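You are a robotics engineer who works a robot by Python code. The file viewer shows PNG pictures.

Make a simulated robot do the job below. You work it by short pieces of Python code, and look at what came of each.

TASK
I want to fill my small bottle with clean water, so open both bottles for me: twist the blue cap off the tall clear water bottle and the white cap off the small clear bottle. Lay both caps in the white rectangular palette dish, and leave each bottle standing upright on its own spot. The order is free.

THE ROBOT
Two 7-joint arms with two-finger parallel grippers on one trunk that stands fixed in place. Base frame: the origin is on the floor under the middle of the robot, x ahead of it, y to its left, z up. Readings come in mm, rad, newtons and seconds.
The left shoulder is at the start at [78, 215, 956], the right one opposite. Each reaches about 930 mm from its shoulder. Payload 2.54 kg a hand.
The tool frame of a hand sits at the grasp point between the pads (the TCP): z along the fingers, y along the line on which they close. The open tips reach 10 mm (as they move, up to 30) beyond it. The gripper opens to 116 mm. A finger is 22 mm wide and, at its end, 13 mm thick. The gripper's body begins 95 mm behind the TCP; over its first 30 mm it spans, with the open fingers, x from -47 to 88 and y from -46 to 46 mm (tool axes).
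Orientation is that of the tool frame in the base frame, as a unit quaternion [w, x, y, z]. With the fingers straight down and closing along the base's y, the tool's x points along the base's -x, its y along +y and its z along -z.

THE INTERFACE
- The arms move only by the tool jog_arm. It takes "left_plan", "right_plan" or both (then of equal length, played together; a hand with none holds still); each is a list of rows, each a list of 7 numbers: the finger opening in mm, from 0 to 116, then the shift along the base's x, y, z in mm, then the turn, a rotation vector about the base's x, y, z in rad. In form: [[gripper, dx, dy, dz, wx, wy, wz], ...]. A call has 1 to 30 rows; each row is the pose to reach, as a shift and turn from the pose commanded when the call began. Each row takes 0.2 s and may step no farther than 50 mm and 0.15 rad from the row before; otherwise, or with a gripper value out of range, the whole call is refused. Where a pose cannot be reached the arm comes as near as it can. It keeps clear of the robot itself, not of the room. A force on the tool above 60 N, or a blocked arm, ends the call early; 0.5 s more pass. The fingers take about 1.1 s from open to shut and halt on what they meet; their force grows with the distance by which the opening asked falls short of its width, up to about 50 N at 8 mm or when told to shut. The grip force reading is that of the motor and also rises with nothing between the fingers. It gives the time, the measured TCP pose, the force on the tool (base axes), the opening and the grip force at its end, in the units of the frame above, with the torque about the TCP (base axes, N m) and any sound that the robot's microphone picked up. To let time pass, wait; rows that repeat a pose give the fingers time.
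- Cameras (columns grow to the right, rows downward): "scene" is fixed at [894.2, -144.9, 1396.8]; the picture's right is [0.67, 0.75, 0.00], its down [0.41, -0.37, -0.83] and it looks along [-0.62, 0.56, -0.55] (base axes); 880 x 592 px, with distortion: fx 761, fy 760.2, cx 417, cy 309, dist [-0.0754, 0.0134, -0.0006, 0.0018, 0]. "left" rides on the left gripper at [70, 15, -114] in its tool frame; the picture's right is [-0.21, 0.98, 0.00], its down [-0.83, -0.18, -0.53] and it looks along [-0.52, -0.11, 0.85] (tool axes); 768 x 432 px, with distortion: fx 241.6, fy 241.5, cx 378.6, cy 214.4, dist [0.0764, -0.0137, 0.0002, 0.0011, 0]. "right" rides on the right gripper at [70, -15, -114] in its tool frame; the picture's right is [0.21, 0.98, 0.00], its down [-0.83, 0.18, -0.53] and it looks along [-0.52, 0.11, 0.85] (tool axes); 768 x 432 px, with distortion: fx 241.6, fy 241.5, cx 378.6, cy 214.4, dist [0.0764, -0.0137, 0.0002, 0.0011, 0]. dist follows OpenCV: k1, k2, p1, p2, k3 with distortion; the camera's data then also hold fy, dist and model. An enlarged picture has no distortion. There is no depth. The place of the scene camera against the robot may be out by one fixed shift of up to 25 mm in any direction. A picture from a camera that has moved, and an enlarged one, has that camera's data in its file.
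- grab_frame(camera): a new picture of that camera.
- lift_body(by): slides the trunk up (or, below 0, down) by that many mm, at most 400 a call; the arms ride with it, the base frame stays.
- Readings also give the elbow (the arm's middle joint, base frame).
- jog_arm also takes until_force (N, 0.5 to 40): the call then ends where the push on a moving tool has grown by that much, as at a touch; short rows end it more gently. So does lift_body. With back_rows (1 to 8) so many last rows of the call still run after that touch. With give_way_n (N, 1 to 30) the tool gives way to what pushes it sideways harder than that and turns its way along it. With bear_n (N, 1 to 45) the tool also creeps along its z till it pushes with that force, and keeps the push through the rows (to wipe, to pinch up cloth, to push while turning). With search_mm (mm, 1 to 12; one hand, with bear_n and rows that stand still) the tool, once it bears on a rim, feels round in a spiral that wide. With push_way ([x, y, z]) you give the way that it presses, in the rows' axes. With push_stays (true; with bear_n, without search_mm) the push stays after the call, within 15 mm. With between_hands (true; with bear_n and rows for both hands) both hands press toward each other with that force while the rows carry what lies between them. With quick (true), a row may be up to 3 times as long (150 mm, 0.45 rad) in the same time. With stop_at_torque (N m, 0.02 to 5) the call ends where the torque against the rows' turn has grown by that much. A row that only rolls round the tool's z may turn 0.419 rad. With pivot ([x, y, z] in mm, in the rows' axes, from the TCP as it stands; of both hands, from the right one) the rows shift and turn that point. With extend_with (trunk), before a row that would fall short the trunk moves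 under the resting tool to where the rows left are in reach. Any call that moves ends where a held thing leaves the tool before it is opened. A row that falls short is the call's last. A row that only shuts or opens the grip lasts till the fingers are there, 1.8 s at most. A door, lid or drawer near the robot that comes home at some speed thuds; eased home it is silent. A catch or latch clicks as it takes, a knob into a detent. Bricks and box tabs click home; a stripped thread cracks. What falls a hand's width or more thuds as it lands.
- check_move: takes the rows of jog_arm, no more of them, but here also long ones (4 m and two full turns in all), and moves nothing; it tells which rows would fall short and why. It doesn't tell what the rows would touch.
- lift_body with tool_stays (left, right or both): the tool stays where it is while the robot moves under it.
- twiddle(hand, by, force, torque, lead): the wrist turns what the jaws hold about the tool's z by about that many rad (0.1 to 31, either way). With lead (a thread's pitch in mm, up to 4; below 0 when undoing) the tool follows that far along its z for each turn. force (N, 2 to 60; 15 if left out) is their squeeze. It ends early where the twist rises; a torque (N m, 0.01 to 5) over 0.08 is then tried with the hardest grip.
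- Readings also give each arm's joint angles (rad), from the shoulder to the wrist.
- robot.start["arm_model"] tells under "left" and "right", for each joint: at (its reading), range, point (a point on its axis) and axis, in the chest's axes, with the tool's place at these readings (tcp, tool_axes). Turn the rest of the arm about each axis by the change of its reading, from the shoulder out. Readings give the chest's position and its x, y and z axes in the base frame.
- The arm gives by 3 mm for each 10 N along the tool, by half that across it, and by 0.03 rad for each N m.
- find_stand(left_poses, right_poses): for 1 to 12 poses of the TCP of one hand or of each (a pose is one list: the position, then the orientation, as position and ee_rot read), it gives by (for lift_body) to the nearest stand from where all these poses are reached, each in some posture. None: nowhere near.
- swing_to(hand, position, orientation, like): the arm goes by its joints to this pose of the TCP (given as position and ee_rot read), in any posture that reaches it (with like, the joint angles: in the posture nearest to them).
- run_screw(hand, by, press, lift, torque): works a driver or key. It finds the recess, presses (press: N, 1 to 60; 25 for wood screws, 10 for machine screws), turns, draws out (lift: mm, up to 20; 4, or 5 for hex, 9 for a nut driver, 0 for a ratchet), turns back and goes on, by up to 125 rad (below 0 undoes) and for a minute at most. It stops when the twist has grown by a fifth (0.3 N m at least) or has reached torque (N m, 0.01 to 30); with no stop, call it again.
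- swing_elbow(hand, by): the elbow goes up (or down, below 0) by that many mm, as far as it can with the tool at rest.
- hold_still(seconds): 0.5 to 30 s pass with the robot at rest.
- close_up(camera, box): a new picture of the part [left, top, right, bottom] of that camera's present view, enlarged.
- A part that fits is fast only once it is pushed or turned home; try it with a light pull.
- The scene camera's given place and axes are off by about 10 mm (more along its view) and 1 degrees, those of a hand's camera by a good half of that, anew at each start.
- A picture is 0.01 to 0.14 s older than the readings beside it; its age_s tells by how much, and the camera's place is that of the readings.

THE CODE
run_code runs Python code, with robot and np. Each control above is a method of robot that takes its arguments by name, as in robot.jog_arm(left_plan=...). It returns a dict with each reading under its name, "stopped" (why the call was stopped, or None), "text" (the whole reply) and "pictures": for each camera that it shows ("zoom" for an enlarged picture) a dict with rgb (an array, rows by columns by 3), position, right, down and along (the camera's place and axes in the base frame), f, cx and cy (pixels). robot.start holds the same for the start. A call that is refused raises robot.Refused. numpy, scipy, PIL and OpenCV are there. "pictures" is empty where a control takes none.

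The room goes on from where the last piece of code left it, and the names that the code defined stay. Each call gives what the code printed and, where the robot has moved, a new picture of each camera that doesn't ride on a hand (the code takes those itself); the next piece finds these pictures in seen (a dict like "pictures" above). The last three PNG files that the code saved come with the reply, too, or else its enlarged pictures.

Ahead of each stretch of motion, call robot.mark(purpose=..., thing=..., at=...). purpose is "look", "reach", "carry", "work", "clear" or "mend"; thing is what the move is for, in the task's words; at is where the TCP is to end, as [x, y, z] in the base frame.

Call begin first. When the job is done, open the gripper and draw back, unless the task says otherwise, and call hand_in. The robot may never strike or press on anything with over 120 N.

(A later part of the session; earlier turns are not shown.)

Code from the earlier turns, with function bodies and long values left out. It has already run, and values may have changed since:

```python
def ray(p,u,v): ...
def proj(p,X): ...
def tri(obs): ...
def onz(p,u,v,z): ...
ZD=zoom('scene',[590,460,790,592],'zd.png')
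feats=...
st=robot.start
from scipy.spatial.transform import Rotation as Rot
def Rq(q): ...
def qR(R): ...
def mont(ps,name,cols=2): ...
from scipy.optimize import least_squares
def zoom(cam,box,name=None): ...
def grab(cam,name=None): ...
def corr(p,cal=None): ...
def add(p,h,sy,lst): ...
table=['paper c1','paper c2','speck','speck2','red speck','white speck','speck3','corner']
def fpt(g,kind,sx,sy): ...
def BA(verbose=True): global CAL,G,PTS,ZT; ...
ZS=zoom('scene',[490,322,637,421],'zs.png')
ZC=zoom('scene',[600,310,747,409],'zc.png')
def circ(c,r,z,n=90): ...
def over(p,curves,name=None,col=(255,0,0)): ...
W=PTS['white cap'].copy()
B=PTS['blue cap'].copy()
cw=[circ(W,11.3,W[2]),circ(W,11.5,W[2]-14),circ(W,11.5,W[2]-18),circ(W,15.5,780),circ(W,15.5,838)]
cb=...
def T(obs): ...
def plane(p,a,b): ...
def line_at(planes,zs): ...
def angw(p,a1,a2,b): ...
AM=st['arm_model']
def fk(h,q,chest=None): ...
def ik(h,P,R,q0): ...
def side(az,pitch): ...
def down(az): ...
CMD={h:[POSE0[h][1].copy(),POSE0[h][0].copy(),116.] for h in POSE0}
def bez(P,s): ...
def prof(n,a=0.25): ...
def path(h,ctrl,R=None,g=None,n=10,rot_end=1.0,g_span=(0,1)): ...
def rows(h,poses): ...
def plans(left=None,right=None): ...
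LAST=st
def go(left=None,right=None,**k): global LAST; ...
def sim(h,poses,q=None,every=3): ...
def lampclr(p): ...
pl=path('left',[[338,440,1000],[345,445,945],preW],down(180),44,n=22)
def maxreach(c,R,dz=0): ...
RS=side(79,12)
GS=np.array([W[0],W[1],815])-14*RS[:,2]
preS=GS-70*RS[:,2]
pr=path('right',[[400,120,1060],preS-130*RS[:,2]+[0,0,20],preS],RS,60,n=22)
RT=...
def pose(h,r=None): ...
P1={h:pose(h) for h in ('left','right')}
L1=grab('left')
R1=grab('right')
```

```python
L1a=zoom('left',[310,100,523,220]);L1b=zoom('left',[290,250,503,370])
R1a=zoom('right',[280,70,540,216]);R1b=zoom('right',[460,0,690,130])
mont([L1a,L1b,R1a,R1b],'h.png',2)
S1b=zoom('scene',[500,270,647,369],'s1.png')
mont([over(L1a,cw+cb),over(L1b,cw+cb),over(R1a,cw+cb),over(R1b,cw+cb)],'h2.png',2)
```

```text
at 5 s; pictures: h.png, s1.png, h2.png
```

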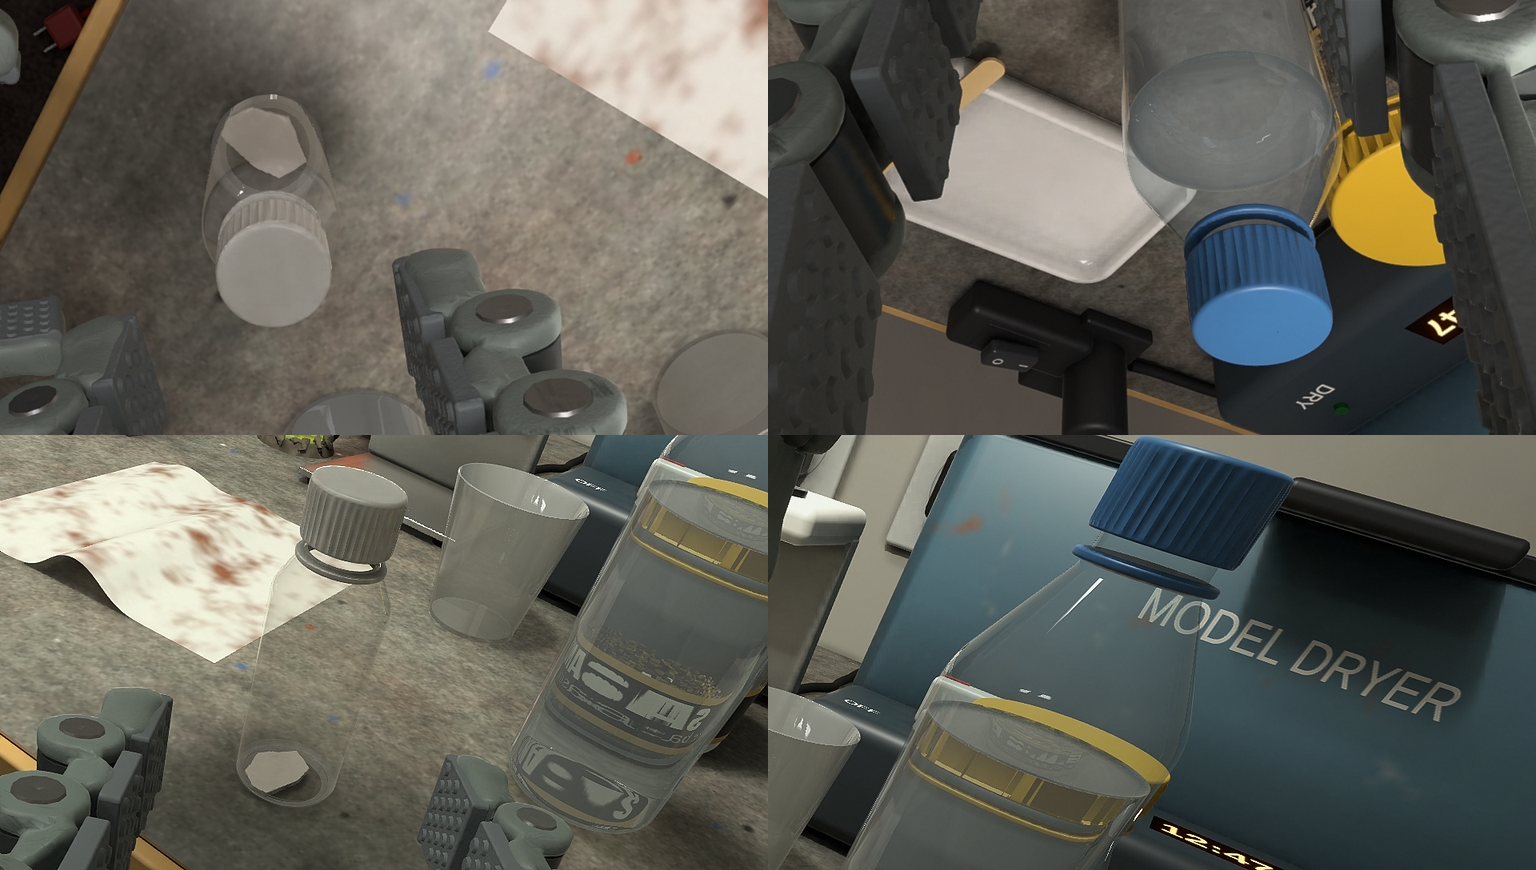

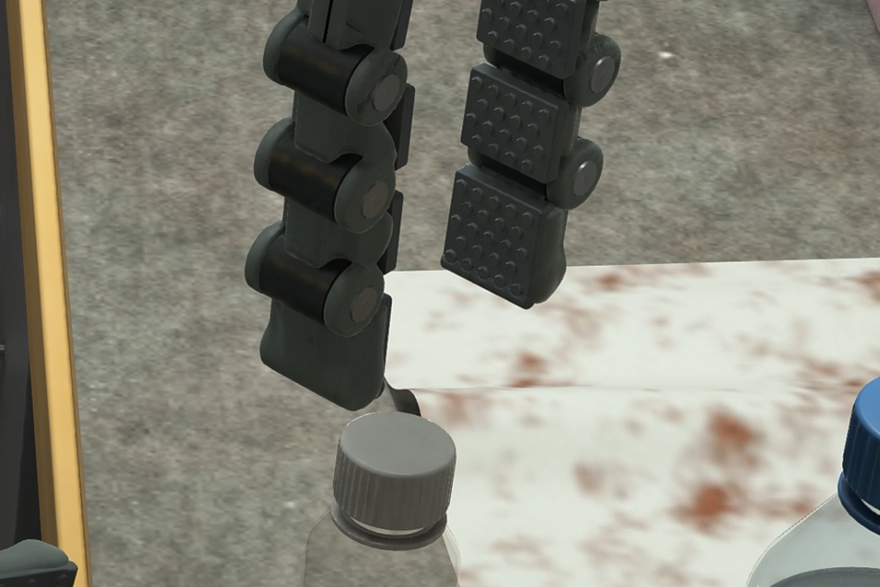

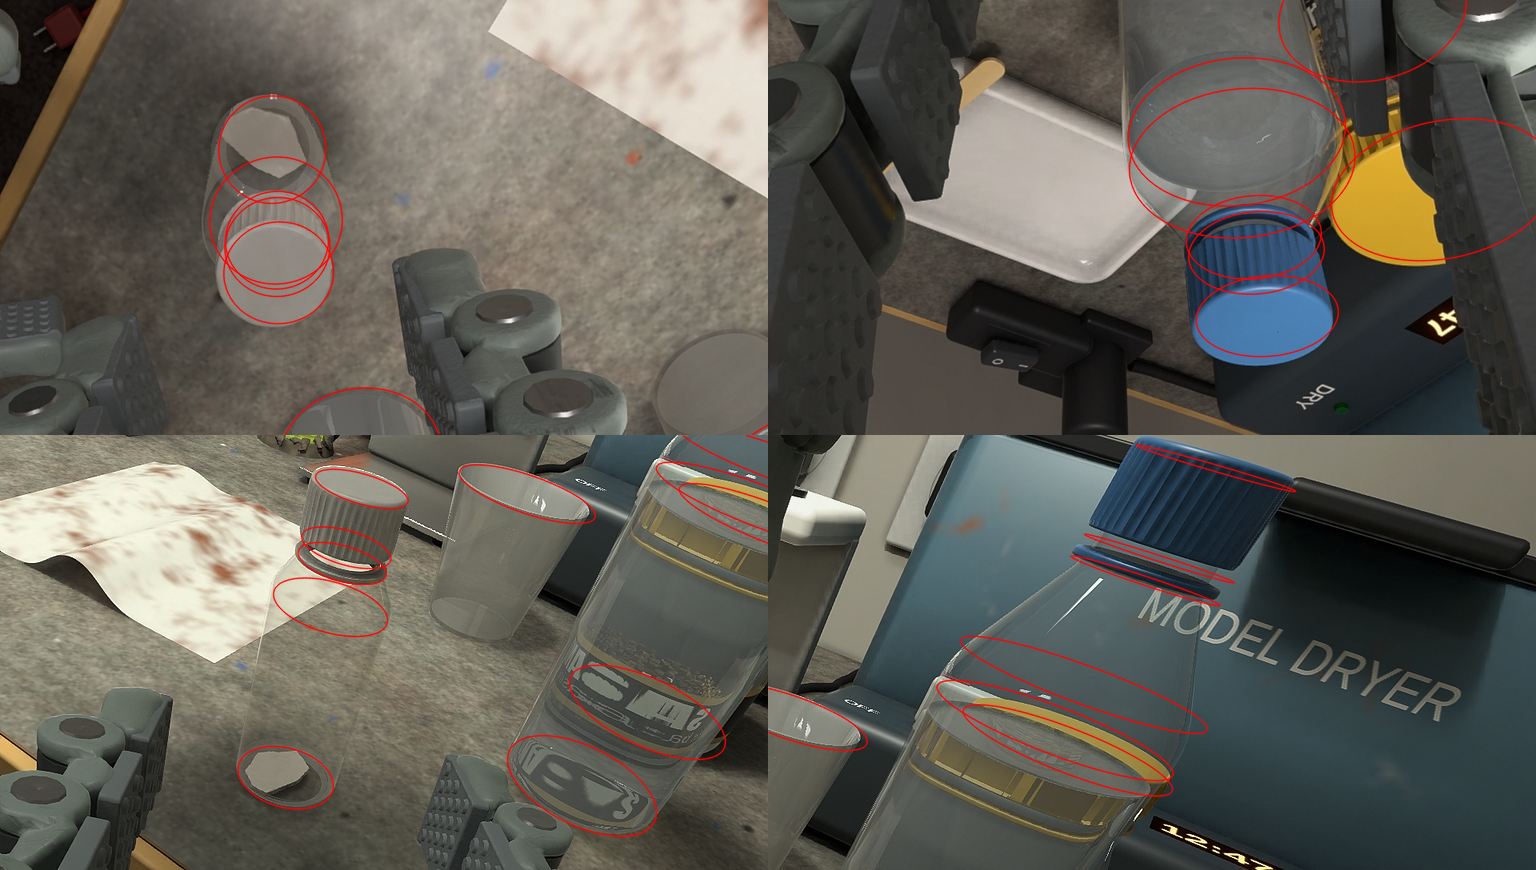

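```python
feats['white cap']+=[(L1a,274,275),(R1a,359,51),(ZS,457,136)]
feats['blue cap']+=[(L1b,493,324),(ZC,340,177)]
feats['paper c1']+=[(L1a,488,32),(R1a,215,227)]
feats['speck2']+=[(L1a,492,69),(R1a,242,231),(ZS,567,332)]
feats['red2']=[(L1a,633,158),(R1a,311,192),(ZC,133,401)]
feats['blue2']=[(L1a,403,199),(R1a,333,283),(ZS,600,452)]
feats['stick far']+=[(L1b,231,62)]
table+=['red2','blue2']
BA()
R,t=P1['left']
X,e=T([(S1b,441,264),(L1a,394,261)]);print('tip +y +x in tool',R.T@(X-t),e)
for p,u,v,y in [(S1b,441,264,22.5),(S1b,527,309,22.5),(L1a,394,261,22.5),(L1a,137,319,-22.5)]:
    o,d=ray(corr(p),u,v);o=R.T@(o-t);d=R.T@d;print(o+d*(y-o[1])/d[1])
```

```text
white cap [430.  501.6 868.4] [0.2 0.2 0.2 0.4 0.4 0.2]
blue cap [540.8 509.3 929.9] [0.4 0.6 0.3 0.8 0.1]
yellow [599.5 566.4 863.2] [0.4 0.3]
paper c1 [411.9 565.7 780.4] [0.3 0.6 0.4 0.2 0.1]
paper c2 [506.9 680.2 780. ] [0.2 0.3]
paper c3 [391.7 776.6 777.9] [0.2 0.2]
small bottom [429.3 501.6 781.5] [0.1 0.5 0.6]
stick far [580.9 426.8 795.8] [0.3 0.7 0.4]
stick near [645.5 334.8 794.2] [0.2 0.3 0.2]
cup top [539.5 631.6 839.7] [0.3 0.3]
speck [498.4 402.3 779.9] [0.3 0.4 0.4]
speck2 [422.1 565.8 780.3] [0.3 0.8 1.  0.5 0.1 0.1]
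corner [638.1 208.9 779.8] [0.3 0.4]
red speck [651.3 269.  780.2] [0.3 0.4]
white speck [637.8 325.9 779.9] [0.3 0.1 0.1]
speck3 [467.9 404.1 780.2] [0.1 0.1]
red2 [455.1 603.6 780.1] [0.2 0.3 0.5]
blue2 [453.  537.4 780. ] [0.2 0.3 0.3]
rms 0.49754236850102346 finger rms 0.599544074392671
G [ 11.   58.8   9.4 -13.6  12.1  70.8 -17.  -41.4 -65.5] ZT 780.0832028044716
scene [ -9.2 -15.5  19.1] [1.05, 0.0, -0.24]
left [-2.8 -3.2  1.5] [-0.0, -0.65, 0.14]
right [-1.9  6.6 -4. ] [-0.1, 0.12, -0.02]
tip +y +x in tool [12.2 21.8 27.9] [0.014449829307637907, 0.014449829307613751]
[12.7 22.5 28.4]
[-9.3 22.5 28.7]
[ 7.9 22.5 37.7]
[ 13.  -22.5  24. ]
at 5 s; pictures: none, as the robot has not moved
```

```python
W=PTS['white cap'].copy();B=PTS['blue cap'].copy();W0=W.copy();B0=B.copy()
CMD['left'][0]+=[0.7,-0.3,0.7];CMD['right'][0]+=[-1.2,-0.2,-0.5]
GS=np.array([W[0],W[1],815])-14*RS[:,2]
pr=path('right',[GS],RS,46,n=5)
pr+=[(GS,RS,46),(GS,RS,26),(GS,RS,26)]
robot.mark(purpose='reach',thing='small clear bottle',at=[float(x) for x in GS])
r=go(None,pr)
L2a=zoom('left',[310,100,523,220]);R2a=zoom('right',[240,60,560,240])
S2=zoom('scene',[490,322,637,421])
cw=[circ(W,11.3,W[2]),circ(W,11.8,W[2]-14),circ(W,15.5,781)]
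mont([over(L2a,cw),over(R2a,cw)],'h.png',1);over(S2,cw,'s1.png');
```

```text
time_s: 7.4
left_position: [431.5, 502.0, 925.7]
left_ee_rot: [0.003, -0.001, 1.0, 0.0]
left_ft_force: [-0.1, 0.5, 0.4]
left_mean force: [-0.11, 0.01, 0.02]
left_wrist_torque: [-0.01, -0.06, 0.04]
left_gripper_width: 44.0
left_grasp_force: 0.0
left_joint angles: [0.045, 2.117, 0.035, 1.651, 2.121, -1.599, 0.087]
left_elbow: [92.3, 514.3, 1139.3]
right_position: [426.8, 487.5, 817.1]
right_ee_rot: [-0.399, 0.601, 0.493, 0.486]
right_ft_force: [0.2, -0.1, 0.3]
right_mean force: [-0.09, -0.14, 0.02]
right_wrist_torque: [0.0, 0.0, 0.01]
right_gripper_width: 31.5
right_grasp_force: 29.1
right_joint angles: [1.679, -0.412, -1.934, 1.302, -0.255, -0.305, -1.021]
right_elbow: [389.4, -57.9, 985.9]
right joints allow a turn about the tool's z of: [2.967, -1.92]
trunk travel left (down, up): [-192.0, 97.0]
chest position: [47.8, 0.1, 956.5]
chest axes: [[1.0, 0.0, 0.0], [0.0, 1.0, 0.0], [0.0, 0.0, 1.0]]
at 7 s; pictures: scene, h.png, s1.png
```

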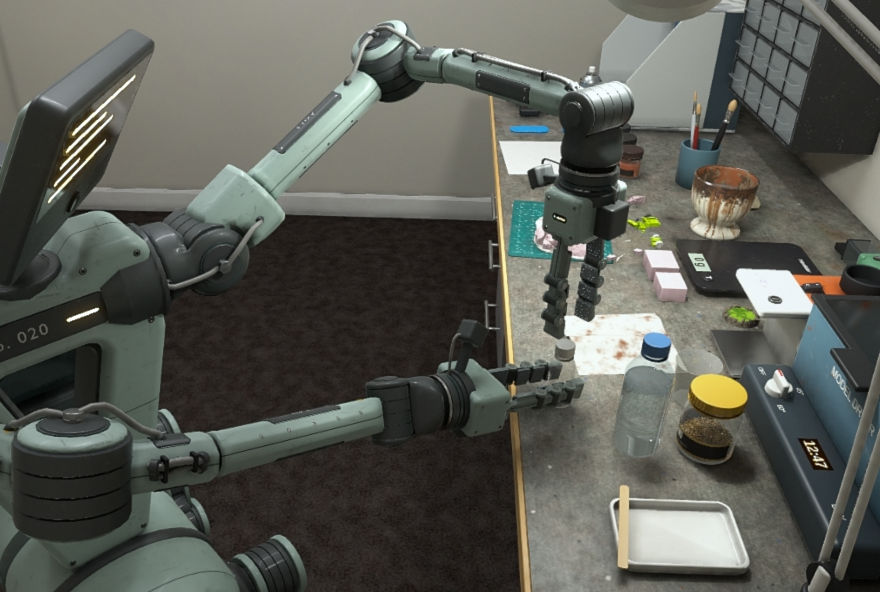

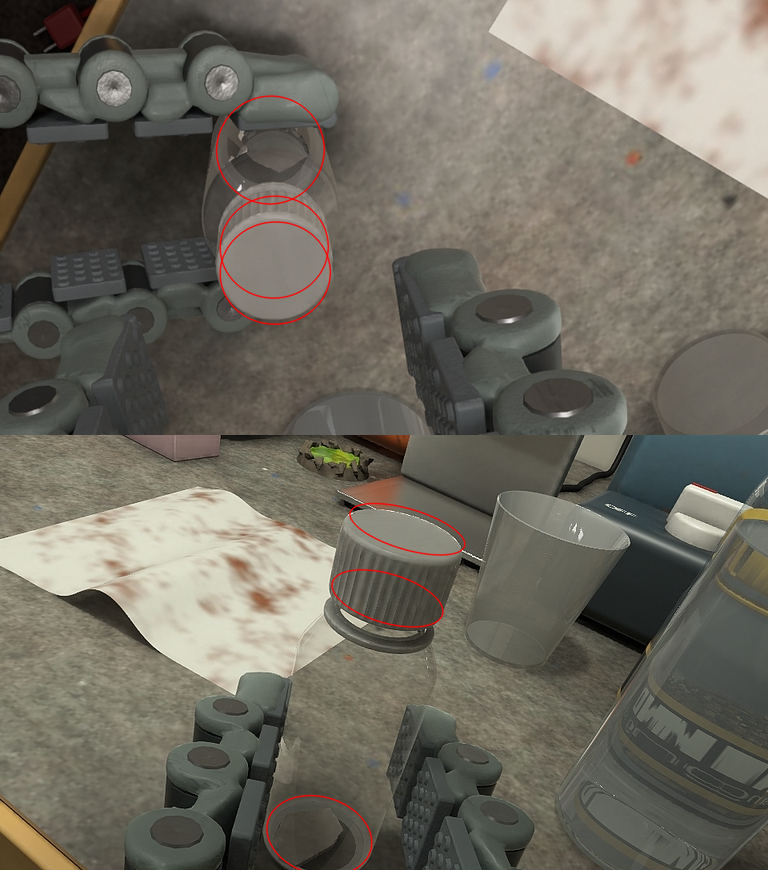

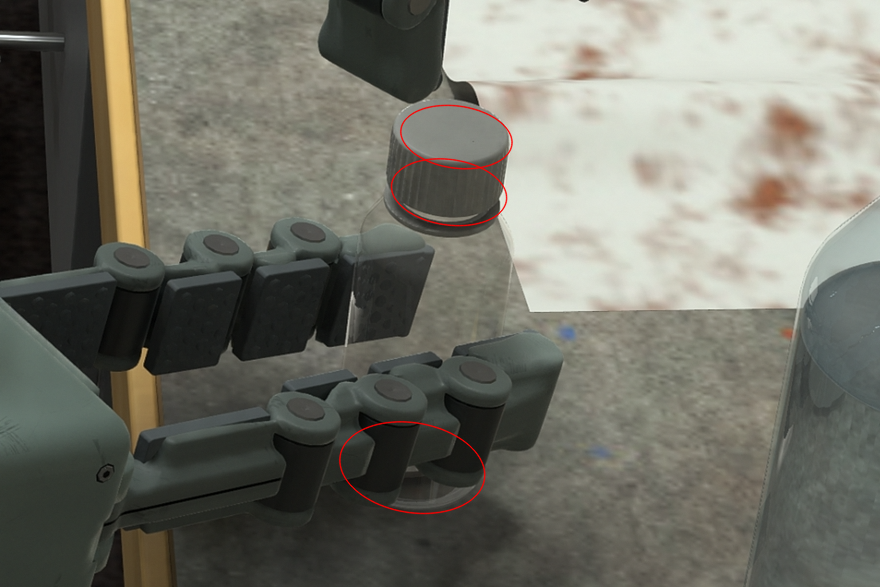

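```python
W2,e=T([(L2a,275,267),(S2,450.5,131.5)]);print(W2,e)
gW=np.array([W2[0],W2[1],885.5]);D=down(180)
robot.mark(purpose='reach',thing='white cap',at=[float(x) for x in gW])
r=go(path('left',[[gW[0],gW[1],905],gW],D,34,n=4),None)
L3a=zoom('left',[310,130,523,250]);R3a=zoom('right',[240,30,560,210])
S3=zoom('scene',[490,300,637,399],'s1.png')
mont([L3a,R3a],'h.png',1)
```

```text
[428.3 502.  868.6] [0.01047639355786377, 0.010476393557914453]
time_s: 8.5
left_position: [427.7, 500.7, 885.6]
left_ee_rot: [0.003, -0.001, 1.0, 0.0]
left_ft_force: [-0.4, -1.1, -0.7]
left_wrist_torque: [-0.01, -0.01, 0.02]
left_gripper_width: 33.8
left_grasp_force: 0.1
left_joint angles: [0.065, 2.058, -0.026, 1.723, 2.058, -1.538, 0.124]
left_elbow: [88.3, 527.2, 1123.2]
right_position: [426.8, 487.5, 817.1]
right_ee_rot: [-0.4, 0.601, 0.494, 0.485]
right_ft_force: [-0.1, -0.9, -0.3]
right_wrist_torque: [0.01, 0.02, -0.02]
right_gripper_width: 31.5
right_grasp_force: 28.9
right_joint angles: [1.679, -0.412, -1.934, 1.302, -0.253, -0.305, -1.021]
right_elbow: [389.4, -57.9, 985.9]
left joints allow a turn about the tool's z of: [3.142, -3.142]
trunk travel left (down, up): [-192.0, 97.0]
chest position: [47.8, 0.2, 956.5]
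chest axes: [[1.0, 0.0, 0.0], [0.0, 1.0, -0.0001], [0.0, 0.0001, 1.0]]
at 9 s; pictures: scene, s1.png, h.png
```

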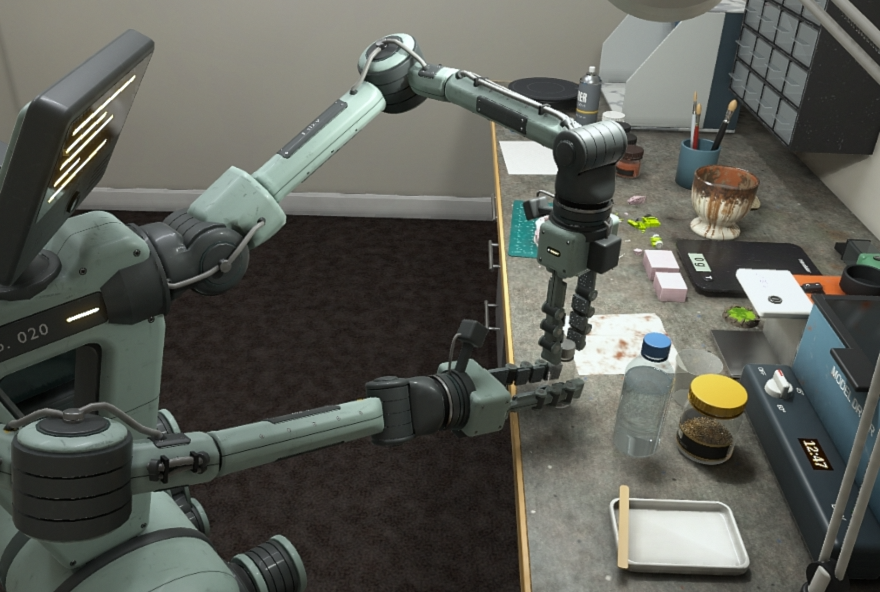

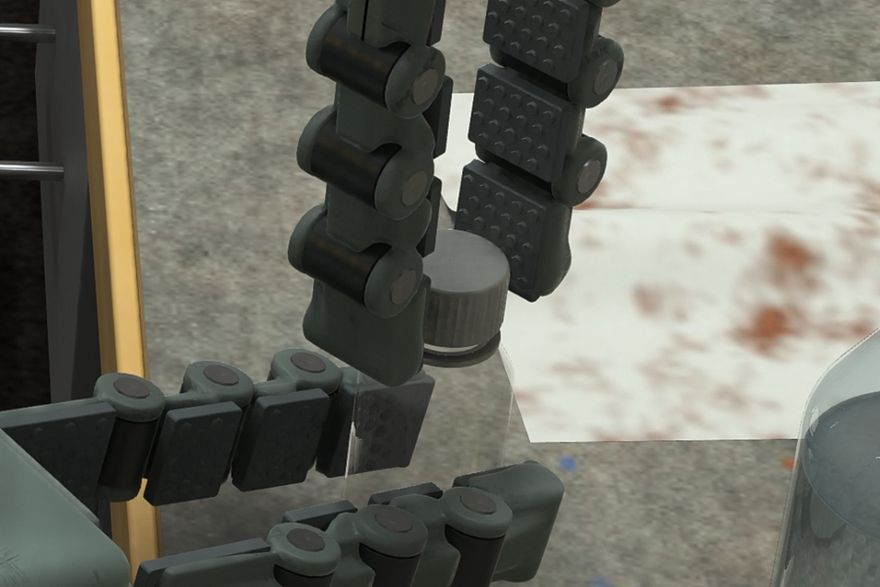

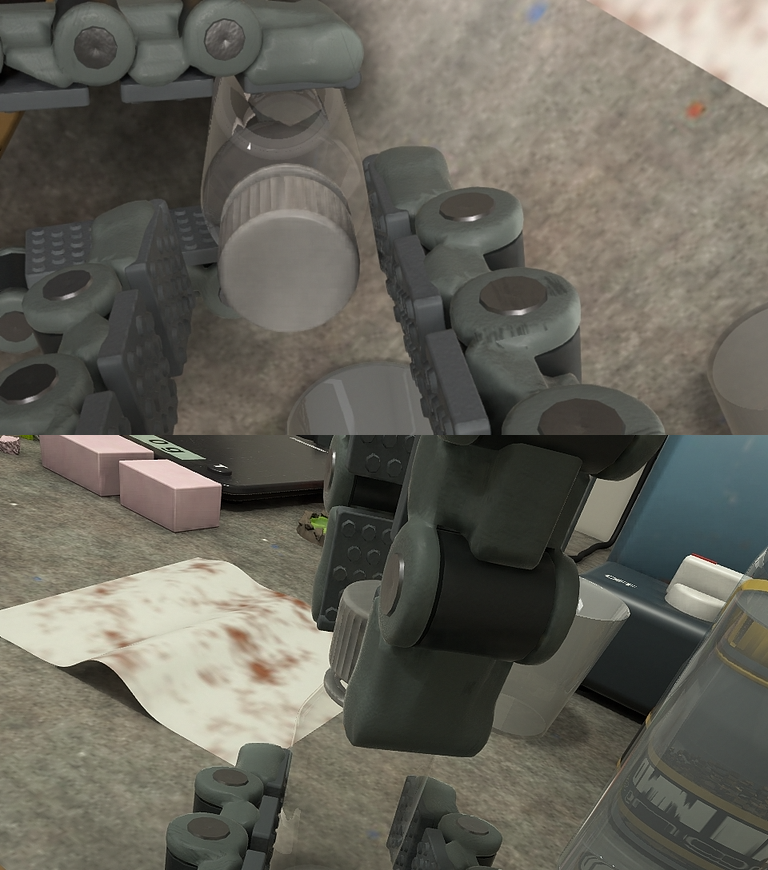

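```python
robot.mark(purpose='work',thing='white cap',at=[float(x) for x in gW+[0,0,4]])
r=robot.twiddle(hand='left',by=-6.3,force=25,torque=1.2,lead=-3);LAST=r;print(r['text'])
L4a=zoom('left',[310,130,523,250]);R4a=zoom('right',[220,50,580,252])
S4=zoom('scene',[490,300,637,399],'s1.png')
mont([L4a,R4a],'h.png',1)
```

```text
time_s: 21.6
left_position: [428.7, 503.1, 892.9]
left_ee_rot: [0.0, 0.986, -0.168, 0.004]
left_ft_force: [0.5, 0.4, -0.4]
left_wrist_torque: [0.0, 0.04, -0.01]
left_gripper_width: 23.2
left_grasp_force: 50.3
left_joint angles: [0.017, 2.309, -0.199, 1.705, 2.302, -1.344, 2.768]
left_elbow: [93.3, 477.2, 1189.7]
right_position: [426.8, 487.5, 817.1]
right_ee_rot: [-0.399, 0.601, 0.493, 0.486]
right_ft_force: [-0.6, -0.1, 0.0]
right_wrist_torque: [0.01, -0.01, 0.0]
right_gripper_width: 31.5
right_grasp_force: 28.9
right_joint angles: [1.679, -0.412, -1.934, 1.302, -0.255, -0.305, -1.021]
right_elbow: [389.4, -57.9, 985.9]
trunk travel left (down, up): [-193.0, 96.0]
chest position: [47.8, 0.1, 956.6]
chest axes: [[1.0, 0.0, 0.0], [0.0, 1.0, 0.0], [0.0, 0.0, 1.0]]
fingers rolled: -5.934
strokes: 3
stopped: it has come off its thread and is still held
at 22 s; pictures: scene, s1.png, h.png
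```

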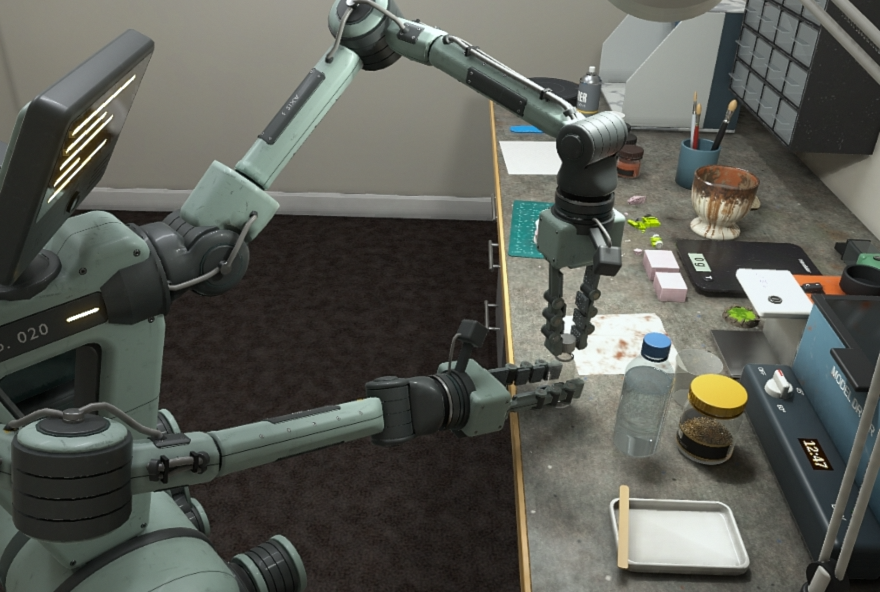

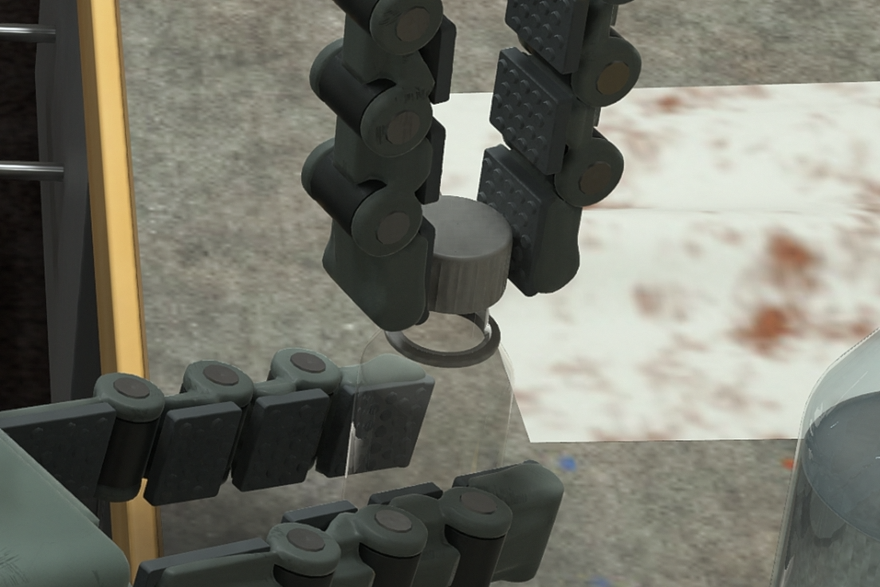

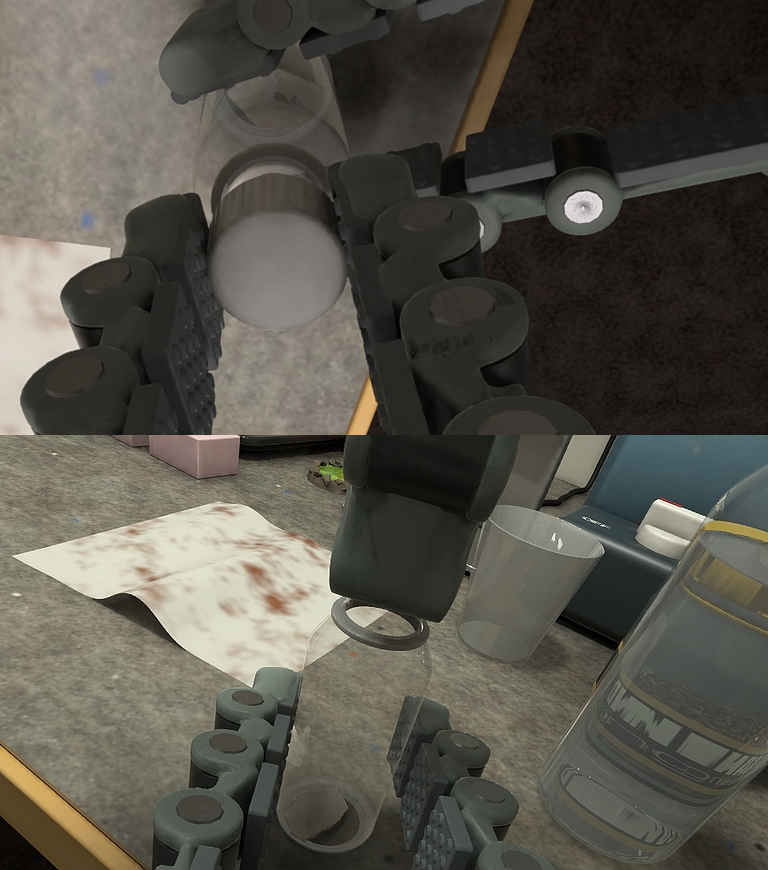

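```python
CMD['left']=[np.array(r['left_position']),Rq(r['left_ee_rot']),0.]
q=corr(ZD)
rim=np.array([onz(q,*uv,793.5) for uv in [(80,162),(595,186),(708,477),(130,447)]]);print(rim,rim.mean(0))
q=corr(R1);print([onz(q,*uv,793.5) for uv in [(583,194),(692,229),(734,357),(571,274)]])
print('floor corner',T([(ZD,577,232),(R1,596,217)]))
DC=rim.mean(0);U=np.array([.707,.707,0]);V=np.array([.707,-.707,0])
PW=DC+26*U+5*V;PB=DC-14*U-2*V;print(PW,PB)
p0=CMD['left'][0]
class Seq:
    def __init__(s,h): s.h=h;s.p=[]
    def add(s,*a,**k):
        keep=CMD[s.h]
        if s.p: CMD[s.h]=list(s.p[-1])
        s.p+=path(s.h,*a,**k);CMD[s.h]=keep;return s
    def hold(s,n,g=None):
        l=s.p[-1] if s.p else tuple(CMD[s.h])
        s.p+=[(l[0],l[1],l[2] if g is None else g)]*n;return s
DW=down(205)
pl=path('left',[p0+[0,0,45],p0+[0,0,55],[470,400,940],[560,400,940],[PW[0],PW[1],925],[PW[0],PW[1],880],[PW[0],PW[1],822]],DW,0,n=24)
for p,R,g in pl: print(p,round(np.degrees(np.arctan2(R[1,0],R[0,0]))),'to tall',round(np.hypot(*(p-B)[:2])),'to small',round(np.hypot(*(p-p0)[:2]),1))
preS=GS-62*RS[:,2]
pr=Seq('right').hold(6).hold(1,31).hold(1,36).hold(1,44).hold(2,54).add([preS],n=7).hold(6).p
print(robot.check_move(**plans(pl,pr))['text'])
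```

```text
[[579.3 401.3 793.5]
 [669.7 491.4 793.5]
 [731.9 429.4 793.5]
 [639.7 337.8 793.5]] [655.1 414.9 793.5]
[array([663. , 498.3, 793.5]), array([759.1, 452.6, 793.5]), array([634.8, 341.7, 793.5]), array([562. , 398.5, 793.5])]
floor corner (array([672.3, 478.5, 783.7]), [3.8665943240427514, 3.866594324042973])
[677.1 429.8 793.5] [643.8 406.5 793.5]
[428.7 503.1 894.6] -20 to tall 112 to small 0.0
[428.7 503.1 899.7] -22 to tall 112 to small 0.0
[428.9 502.6 908.2] -25 to tall 112 to small 0.6
[430.5 499.6 919.6] -29 to tall 111 to small 3.9
[436.5 490.5 930. ] -35 to tall 106 to small 14.8
[448.  477.  935.6] -42 to tall 98 to small 32.5
[463.  463.5 938. ] -50 to tall 90 to small 52.4
[479.8 451.9 938.4] -57 to tall 84 to small 72.3
[497.8 442.4 937.7] -65 to tall 80 to small 92.0
[516.6 434.8 936. ] -72 to tall 78 to small 111.3
[536.1 429.1 933.6] -80 to tall 80 to small 130.4
[555.8 425.1 930.4] -87 to tall 85 to small 149.1
[575.6 422.7 926.3] -95 to tall 93 to small 167.4
[595.3 421.7 921.1] -102 to tall 103 to small 185.4
[614.6 421.8 914.5] -110 to tall 114 to small 202.8
[633.1 423.  906. ] -117 to tall 126 to small 219.5
[650.  424.9 895. ] -125 to tall 138 to small 234.7
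[664.  427.1 880.4] -132 to tall 148 to small 247.3
[672.4 428.8 863.9] -139 to tall 154 to small 254.8
[675.8 429.5 849. ] -145 to tall 157 to small 257.9
[676.8 429.7 837.2] -149 to tall 158 to small 258.8
[677.  429.8 828.8] -153 to tall 158 to small 258.9
[677.1 429.8 823.7] -154 to tall 158 to small 259.0
[677.1 429.8 822. ] -155 to tall 158 to small 259.0
every row is in reach
at 22 s; pictures: scene
```

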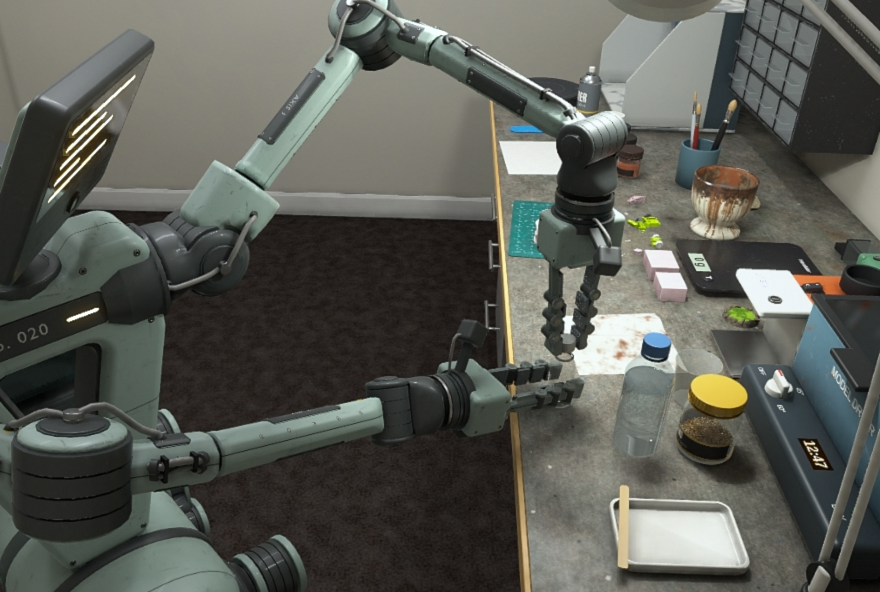

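```python
PW=DC+27*U+1*V;DW=down(185)
pl=path('left',[p0+[0,0,45],p0+[0,0,55],[470,400,940],[560,400,940],[PW[0],PW[1],925],[PW[0],PW[1],880],[PW[0],PW[1],826]],DW,0,n=26)
pr=Seq('right').hold(6).hold(1,31).hold(1,36).hold(1,44).hold(2,54).add([preS],n=7).hold(8).p
robot.mark(purpose='carry',thing='white cap',at=[float(PW[0]),float(PW[1]),814.])
r=go(pl,pr)
L5=grab('left');R5=grab('right');mont([L5,R5],'h.png',1)
S5=zoom('scene',[590,440,790,592],'s1.png')
S5b=zoom('scene',[490,322,637,421]);over(S5b,cw,'s2.png');
```

```text
time_s: 27.2
left_position: [675.0, 433.5, 826.4]
left_ee_rot: [0.001, -0.043, 0.999, 0.0]
left_ft_force: [0.3, 0.5, -0.8]
left_wrist_torque: [-0.04, 0.01, 0.0]
left_gripper_width: 23.2
left_grasp_force: 49.8
left_joint angles: [-1.08, 2.471, 0.782, 0.86, 2.161, -1.491, 0.101]
left_elbow: [334.0, 423.2, 1076.9]
right_position: [413.7, 427.7, 830.7]
right_ee_rot: [-0.399, 0.601, 0.494, 0.485]
right_ft_force: [0.0, -0.4, 0.4]
right_wrist_torque: [-0.02, 0.0, -0.02]
right_gripper_width: 54.0
right_grasp_force: 0.0
right_joint angles: [1.754, -0.253, -1.934, 1.573, -0.234, -0.405, -1.028]
right_elbow: [408.3, -112.2, 1009.7]
left joints allow a turn about the tool's z of: [3.142, -2.967]
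right joints allow a turn about the tool's z of: [6.283, -2.618]
trunk travel left (down, up): [-193.0, 96.0]
chest position: [47.8, 0.1, 956.0]
chest axes: [[1.0, 0.0, 0.0001], [0.0, 1.0, 0.0], [-0.0001, 0.0, 1.0]]
at 27 s; pictures: scene, h.png, s1.png, s2.png
```

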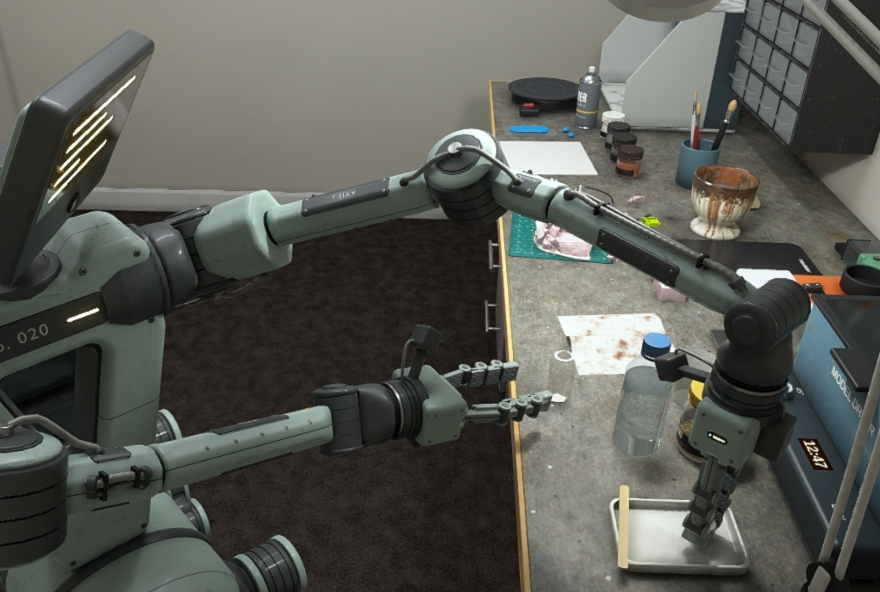

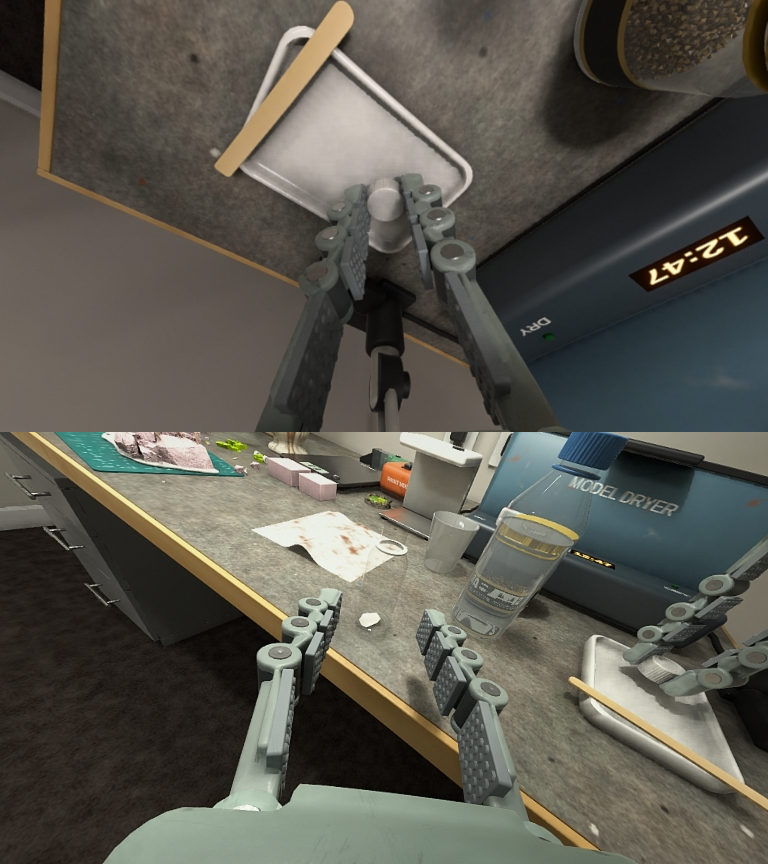

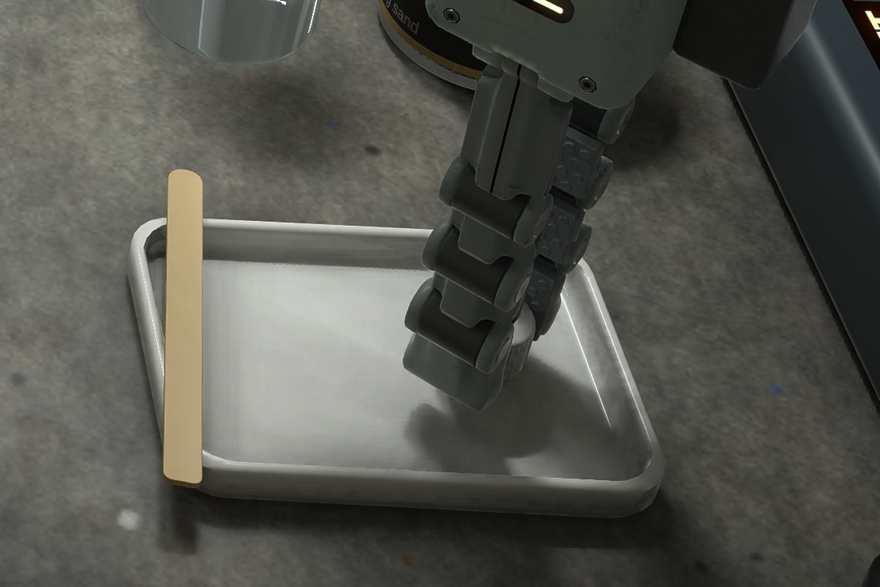

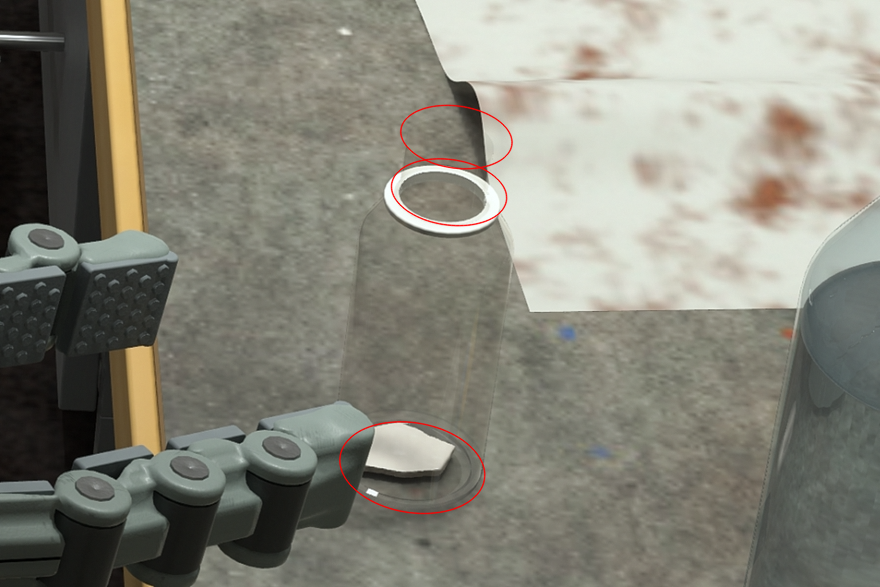

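```python
CMD['left'][0]=np.array(r['left_position'])-[0.7,0.3,0.2]
p=CMD['left'][0]
r=go([(p-[0,0,d],DW,0) for d in (4,8,10.5,12,13.5,15,16)],None,until_force=3)
R6=zoom('right',[560,170,768,330],'h.png')
S6=zoom('scene',[590,440,790,592],'s1.png')
```

```text
time_s: 29.0
left_position: [675.2, 432.0, 813.5]
left_ee_rot: [0.001, -0.044, 0.999, 0.0]
left_ft_force: [0.2, -0.3, 0.4]
left_wrist_torque: [-0.04, 0.01, -0.01]
left_gripper_width: 23.2
left_grasp_force: 49.9
left_joint angles: [-1.096, 2.466, 0.778, 0.874, 2.157, -1.468, 0.108]
left_elbow: [336.0, 422.2, 1070.9]
right_position: [413.7, 427.8, 830.6]
right_ee_rot: [-0.399, 0.601, 0.494, 0.485]
right_ft_force: [0.0, -0.3, 0.6]
right_wrist_torque: [0.02, 0.01, 0.04]
right_gripper_width: 54.0
right_grasp_force: 0.1
right_joint angles: [1.754, -0.253, -1.934, 1.573, -0.234, -0.405, -1.028]
right_elbow: [408.3, -112.2, 1009.7]
left joints allow a turn about the tool's z of: [3.142, -2.967]
trunk travel left (down, up): [-193.0, 96.0]
chest position: [47.8, 0.5, 956.1]
chest axes: [[1.0, 0.0, 0.0], [0.0, 1.0, 0.0], [0.0, 0.0, 1.0]]
stopped in row 6 (left hand): the force on the tool changed by as much as was asked; the commanded pose now lies on the row's line, as far along as the tool got
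at 29 s; pictures: scene, h.png, s1.png
```

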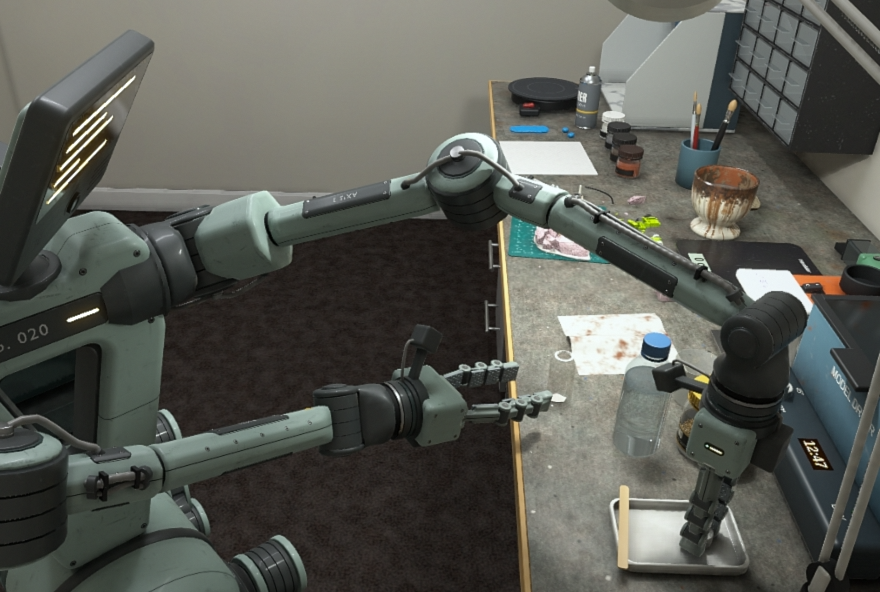

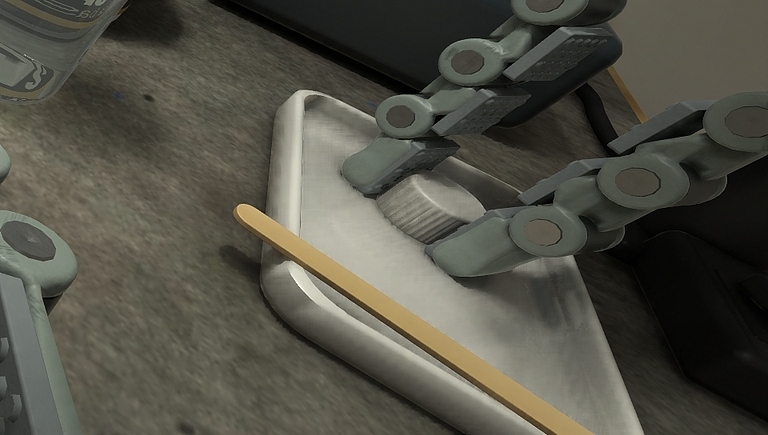

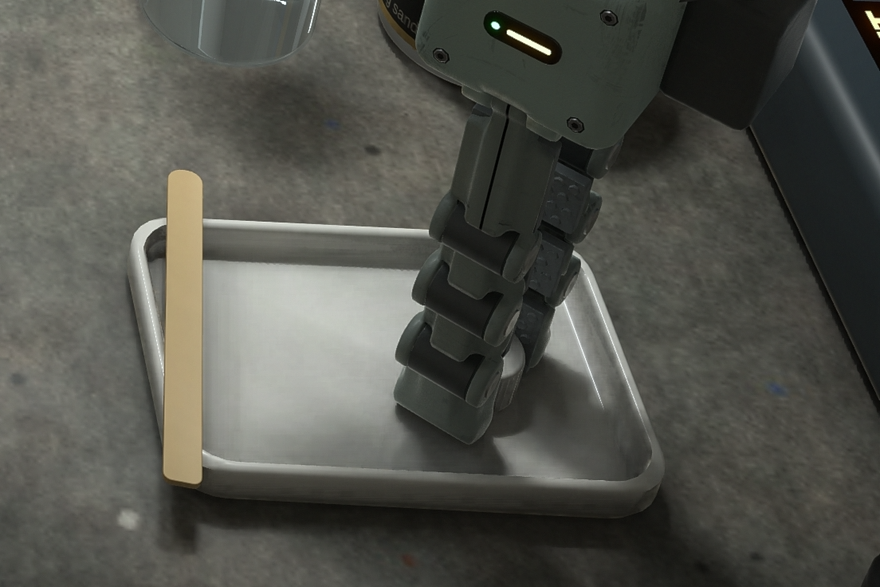

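```python
def fingerpts(p,R,g):
    reach=np.interp(g,[0,30,44,60,80,116],[29,29.5,28.5,27.5,24,10]);P=[]
    for s in(-1,1):
        for z in np.linspace(reach-84,reach,22):
            th=14 if z>reach-17 else 23
            for y in np.linspace(0,th,4):
                for x in(-12.5,0,12.5): P.append([x,s*(g/2+y),z])
    return np.array(P)@R.T+p
OB={'small':[((428.5,502),16,867)],'tall':[(B[:2],28,890),(B[:2],22,903),(B[:2],15.5,930)],'jar':[(PTS['yellow'][:2],36,864)]}
def clr(poses,gmin=0):
    out={}
    for k,cs in OB.items():
        out[k]=[]
        for p,R,g in poses:
            P=fingerpts(p,R,max(g,gmin))
            out[k].append(int(min(np.hypot(np.maximum(0,np.hypot(*(P[:,:2]-c).T)-rad),np.maximum(0,P[:,2]-top)).min() for c,rad,top in cs)))
    return out
RT=side(75,5);GT=np.array([B[0],B[1],858])-17*RT[:,2]
pr=Seq('right').hold(4).add([[470,410,850],GT-115*RT[:,2]+[12,0,0],GT-80*RT[:,2]+[3,0,0],GT-50*RT[:,2],GT],RT,78,n=16,rot_end=0.6,g_span=(0,0.5)).p
p0=CMD['left'][0];DB=down(180);preB=np.array([B[0],B[1],968.])
pl=Seq('left').hold(1,34).add([p0+[0,0,70],[655,440,965],[600,480,975],preB],DB,46,n=19,g_span=(0.2,0.7)).p
print(clr(pr));print(clr(pl));print([p.round().tolist() for p,_,_ in pl[::2]])
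print([int(np.min(np.linalg.norm(fingerpts(*a)[:,None]-fingerpts(*b)[None],axis=2))) for a,b in zip(pl,pr)])
print(robot.check_move(**plans(pl,pr))['text'])
```

```text
{'small': [35, 35, 35, 35, 34, 33, 32, 33, 36, 39, 44, 47, 46, 41, 35, 29, 28, 28, 28, 28], 'tall': [70, 70, 70, 70, 69, 66, 61, 57, 56, 58, 58, 58, 51, 38, 26, 16, 11, 10, 10, 11], 'jar': [144, 144, 144, 144, 143, 140, 135, 130, 126, 123, 121, 116, 105, 89, 73, 58, 44, 34, 28, 26]}
{'small': [216, 216, 216, 216, 215, 213, 210, 205, 200, 193, 185, 176, 167, 156, 144, 133, 125, 117, 113, 111], 'tall': [96, 96, 96, 96, 95, 93, 89, 83, 77, 70, 62, 54, 42, 29, 16, 11, 10, 11, 11, 12], 'jar': [76, 76, 76, 76, 75, 73, 69, 67, 67, 66, 66, 68, 72, 74, 76, 77, 77, 76, 76, 76]}
[[675.0, 432.0, 814.0], [675.0, 432.0, 821.0], [674.0, 433.0, 844.0], [668.0, 436.0, 878.0], [657.0, 442.0, 912.0], [638.0, 453.0, 941.0], [612.0, 469.0, 960.0], [582.0, 487.0, 969.0], [556.0, 502.0, 969.0], [542.0, 508.0, 968.0]]
[195, 195, 195, 194, 192, 184, 171, 153, 133, 112, 93, 75, 64, 62, 65, 66, 67, 67, 67, 68]
every row is in reach
at 29 s; pictures: scene
```

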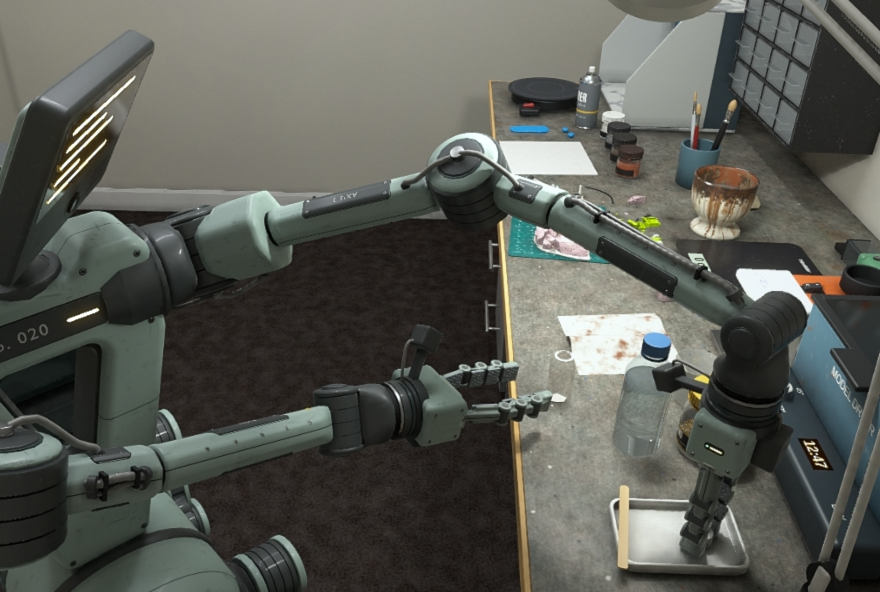

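```python
robot.mark(purpose='clear',thing='white cap',at=[float(x) for x in p0])
r=robot.jog_arm(**plans(pl[:1],None));print(r['left_gripper_width'],r['stopped'])
robot.mark(purpose='reach',thing='tall clear water bottle and its blue cap',at=[float(x) for x in GT])
r=go(pl[1:],pr[1:]);print(GT)
cb=[circ(B,14.5,B[2]),circ(B,15,B[2]-14),circ(B,28,858)]
L7=zoom('left',[250,90,530,248]);R7=zoom('right',[190,30,610,266]);mont([over(L7,cb),over(R7,cb)],'h.png',1)
S7=zoom('scene',[560,300,760,435],'s1.png')
```

```text
33.9 None
time_s: 33.9
left_position: [540.7, 510.1, 967.4]
left_ee_rot: [-0.002, -0.002, 1.0, -0.001]
left_ft_force: [-0.3, -0.8, 0.5]
left_wrist_torque: [0.02, 0.01, -0.03]
left_gripper_width: 44.8
left_grasp_force: 0.0
left_joint angles: [-0.602, 2.187, 0.712, 1.14, 2.025, -1.787, 0.005]
left_elbow: [212.1, 493.6, 1121.6]
right_position: [535.7, 492.8, 860.1]
right_ee_rot: [-0.411, 0.586, 0.451, 0.533]
right_ft_force: [-0.1, 0.7, -0.1]
right_wrist_torque: [-0.02, 0.01, 0.02]
right_gripper_width: 78.1
right_grasp_force: 0.1
right_joint angles: [1.484, -0.403, -1.709, 0.967, -0.525, -0.077, -1.044]
right_elbow: [391.1, -60.9, 928.3]
left joints allow a turn about the tool's z of: [2.967, -3.142]
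right joints allow a turn about the tool's z of: [6.109, -2.443]
trunk travel left (down, up): [-193.0, 96.0]
chest position: [47.7, 0.5, 956.2]
chest axes: [[1.0, 0.0, 0.0001], [0.0, 1.0, 0.0], [-0.0001, 0.0, 1.0]]
[536.4 493.  859.5]
at 34 s; pictures: scene, h.png, s1.png
```

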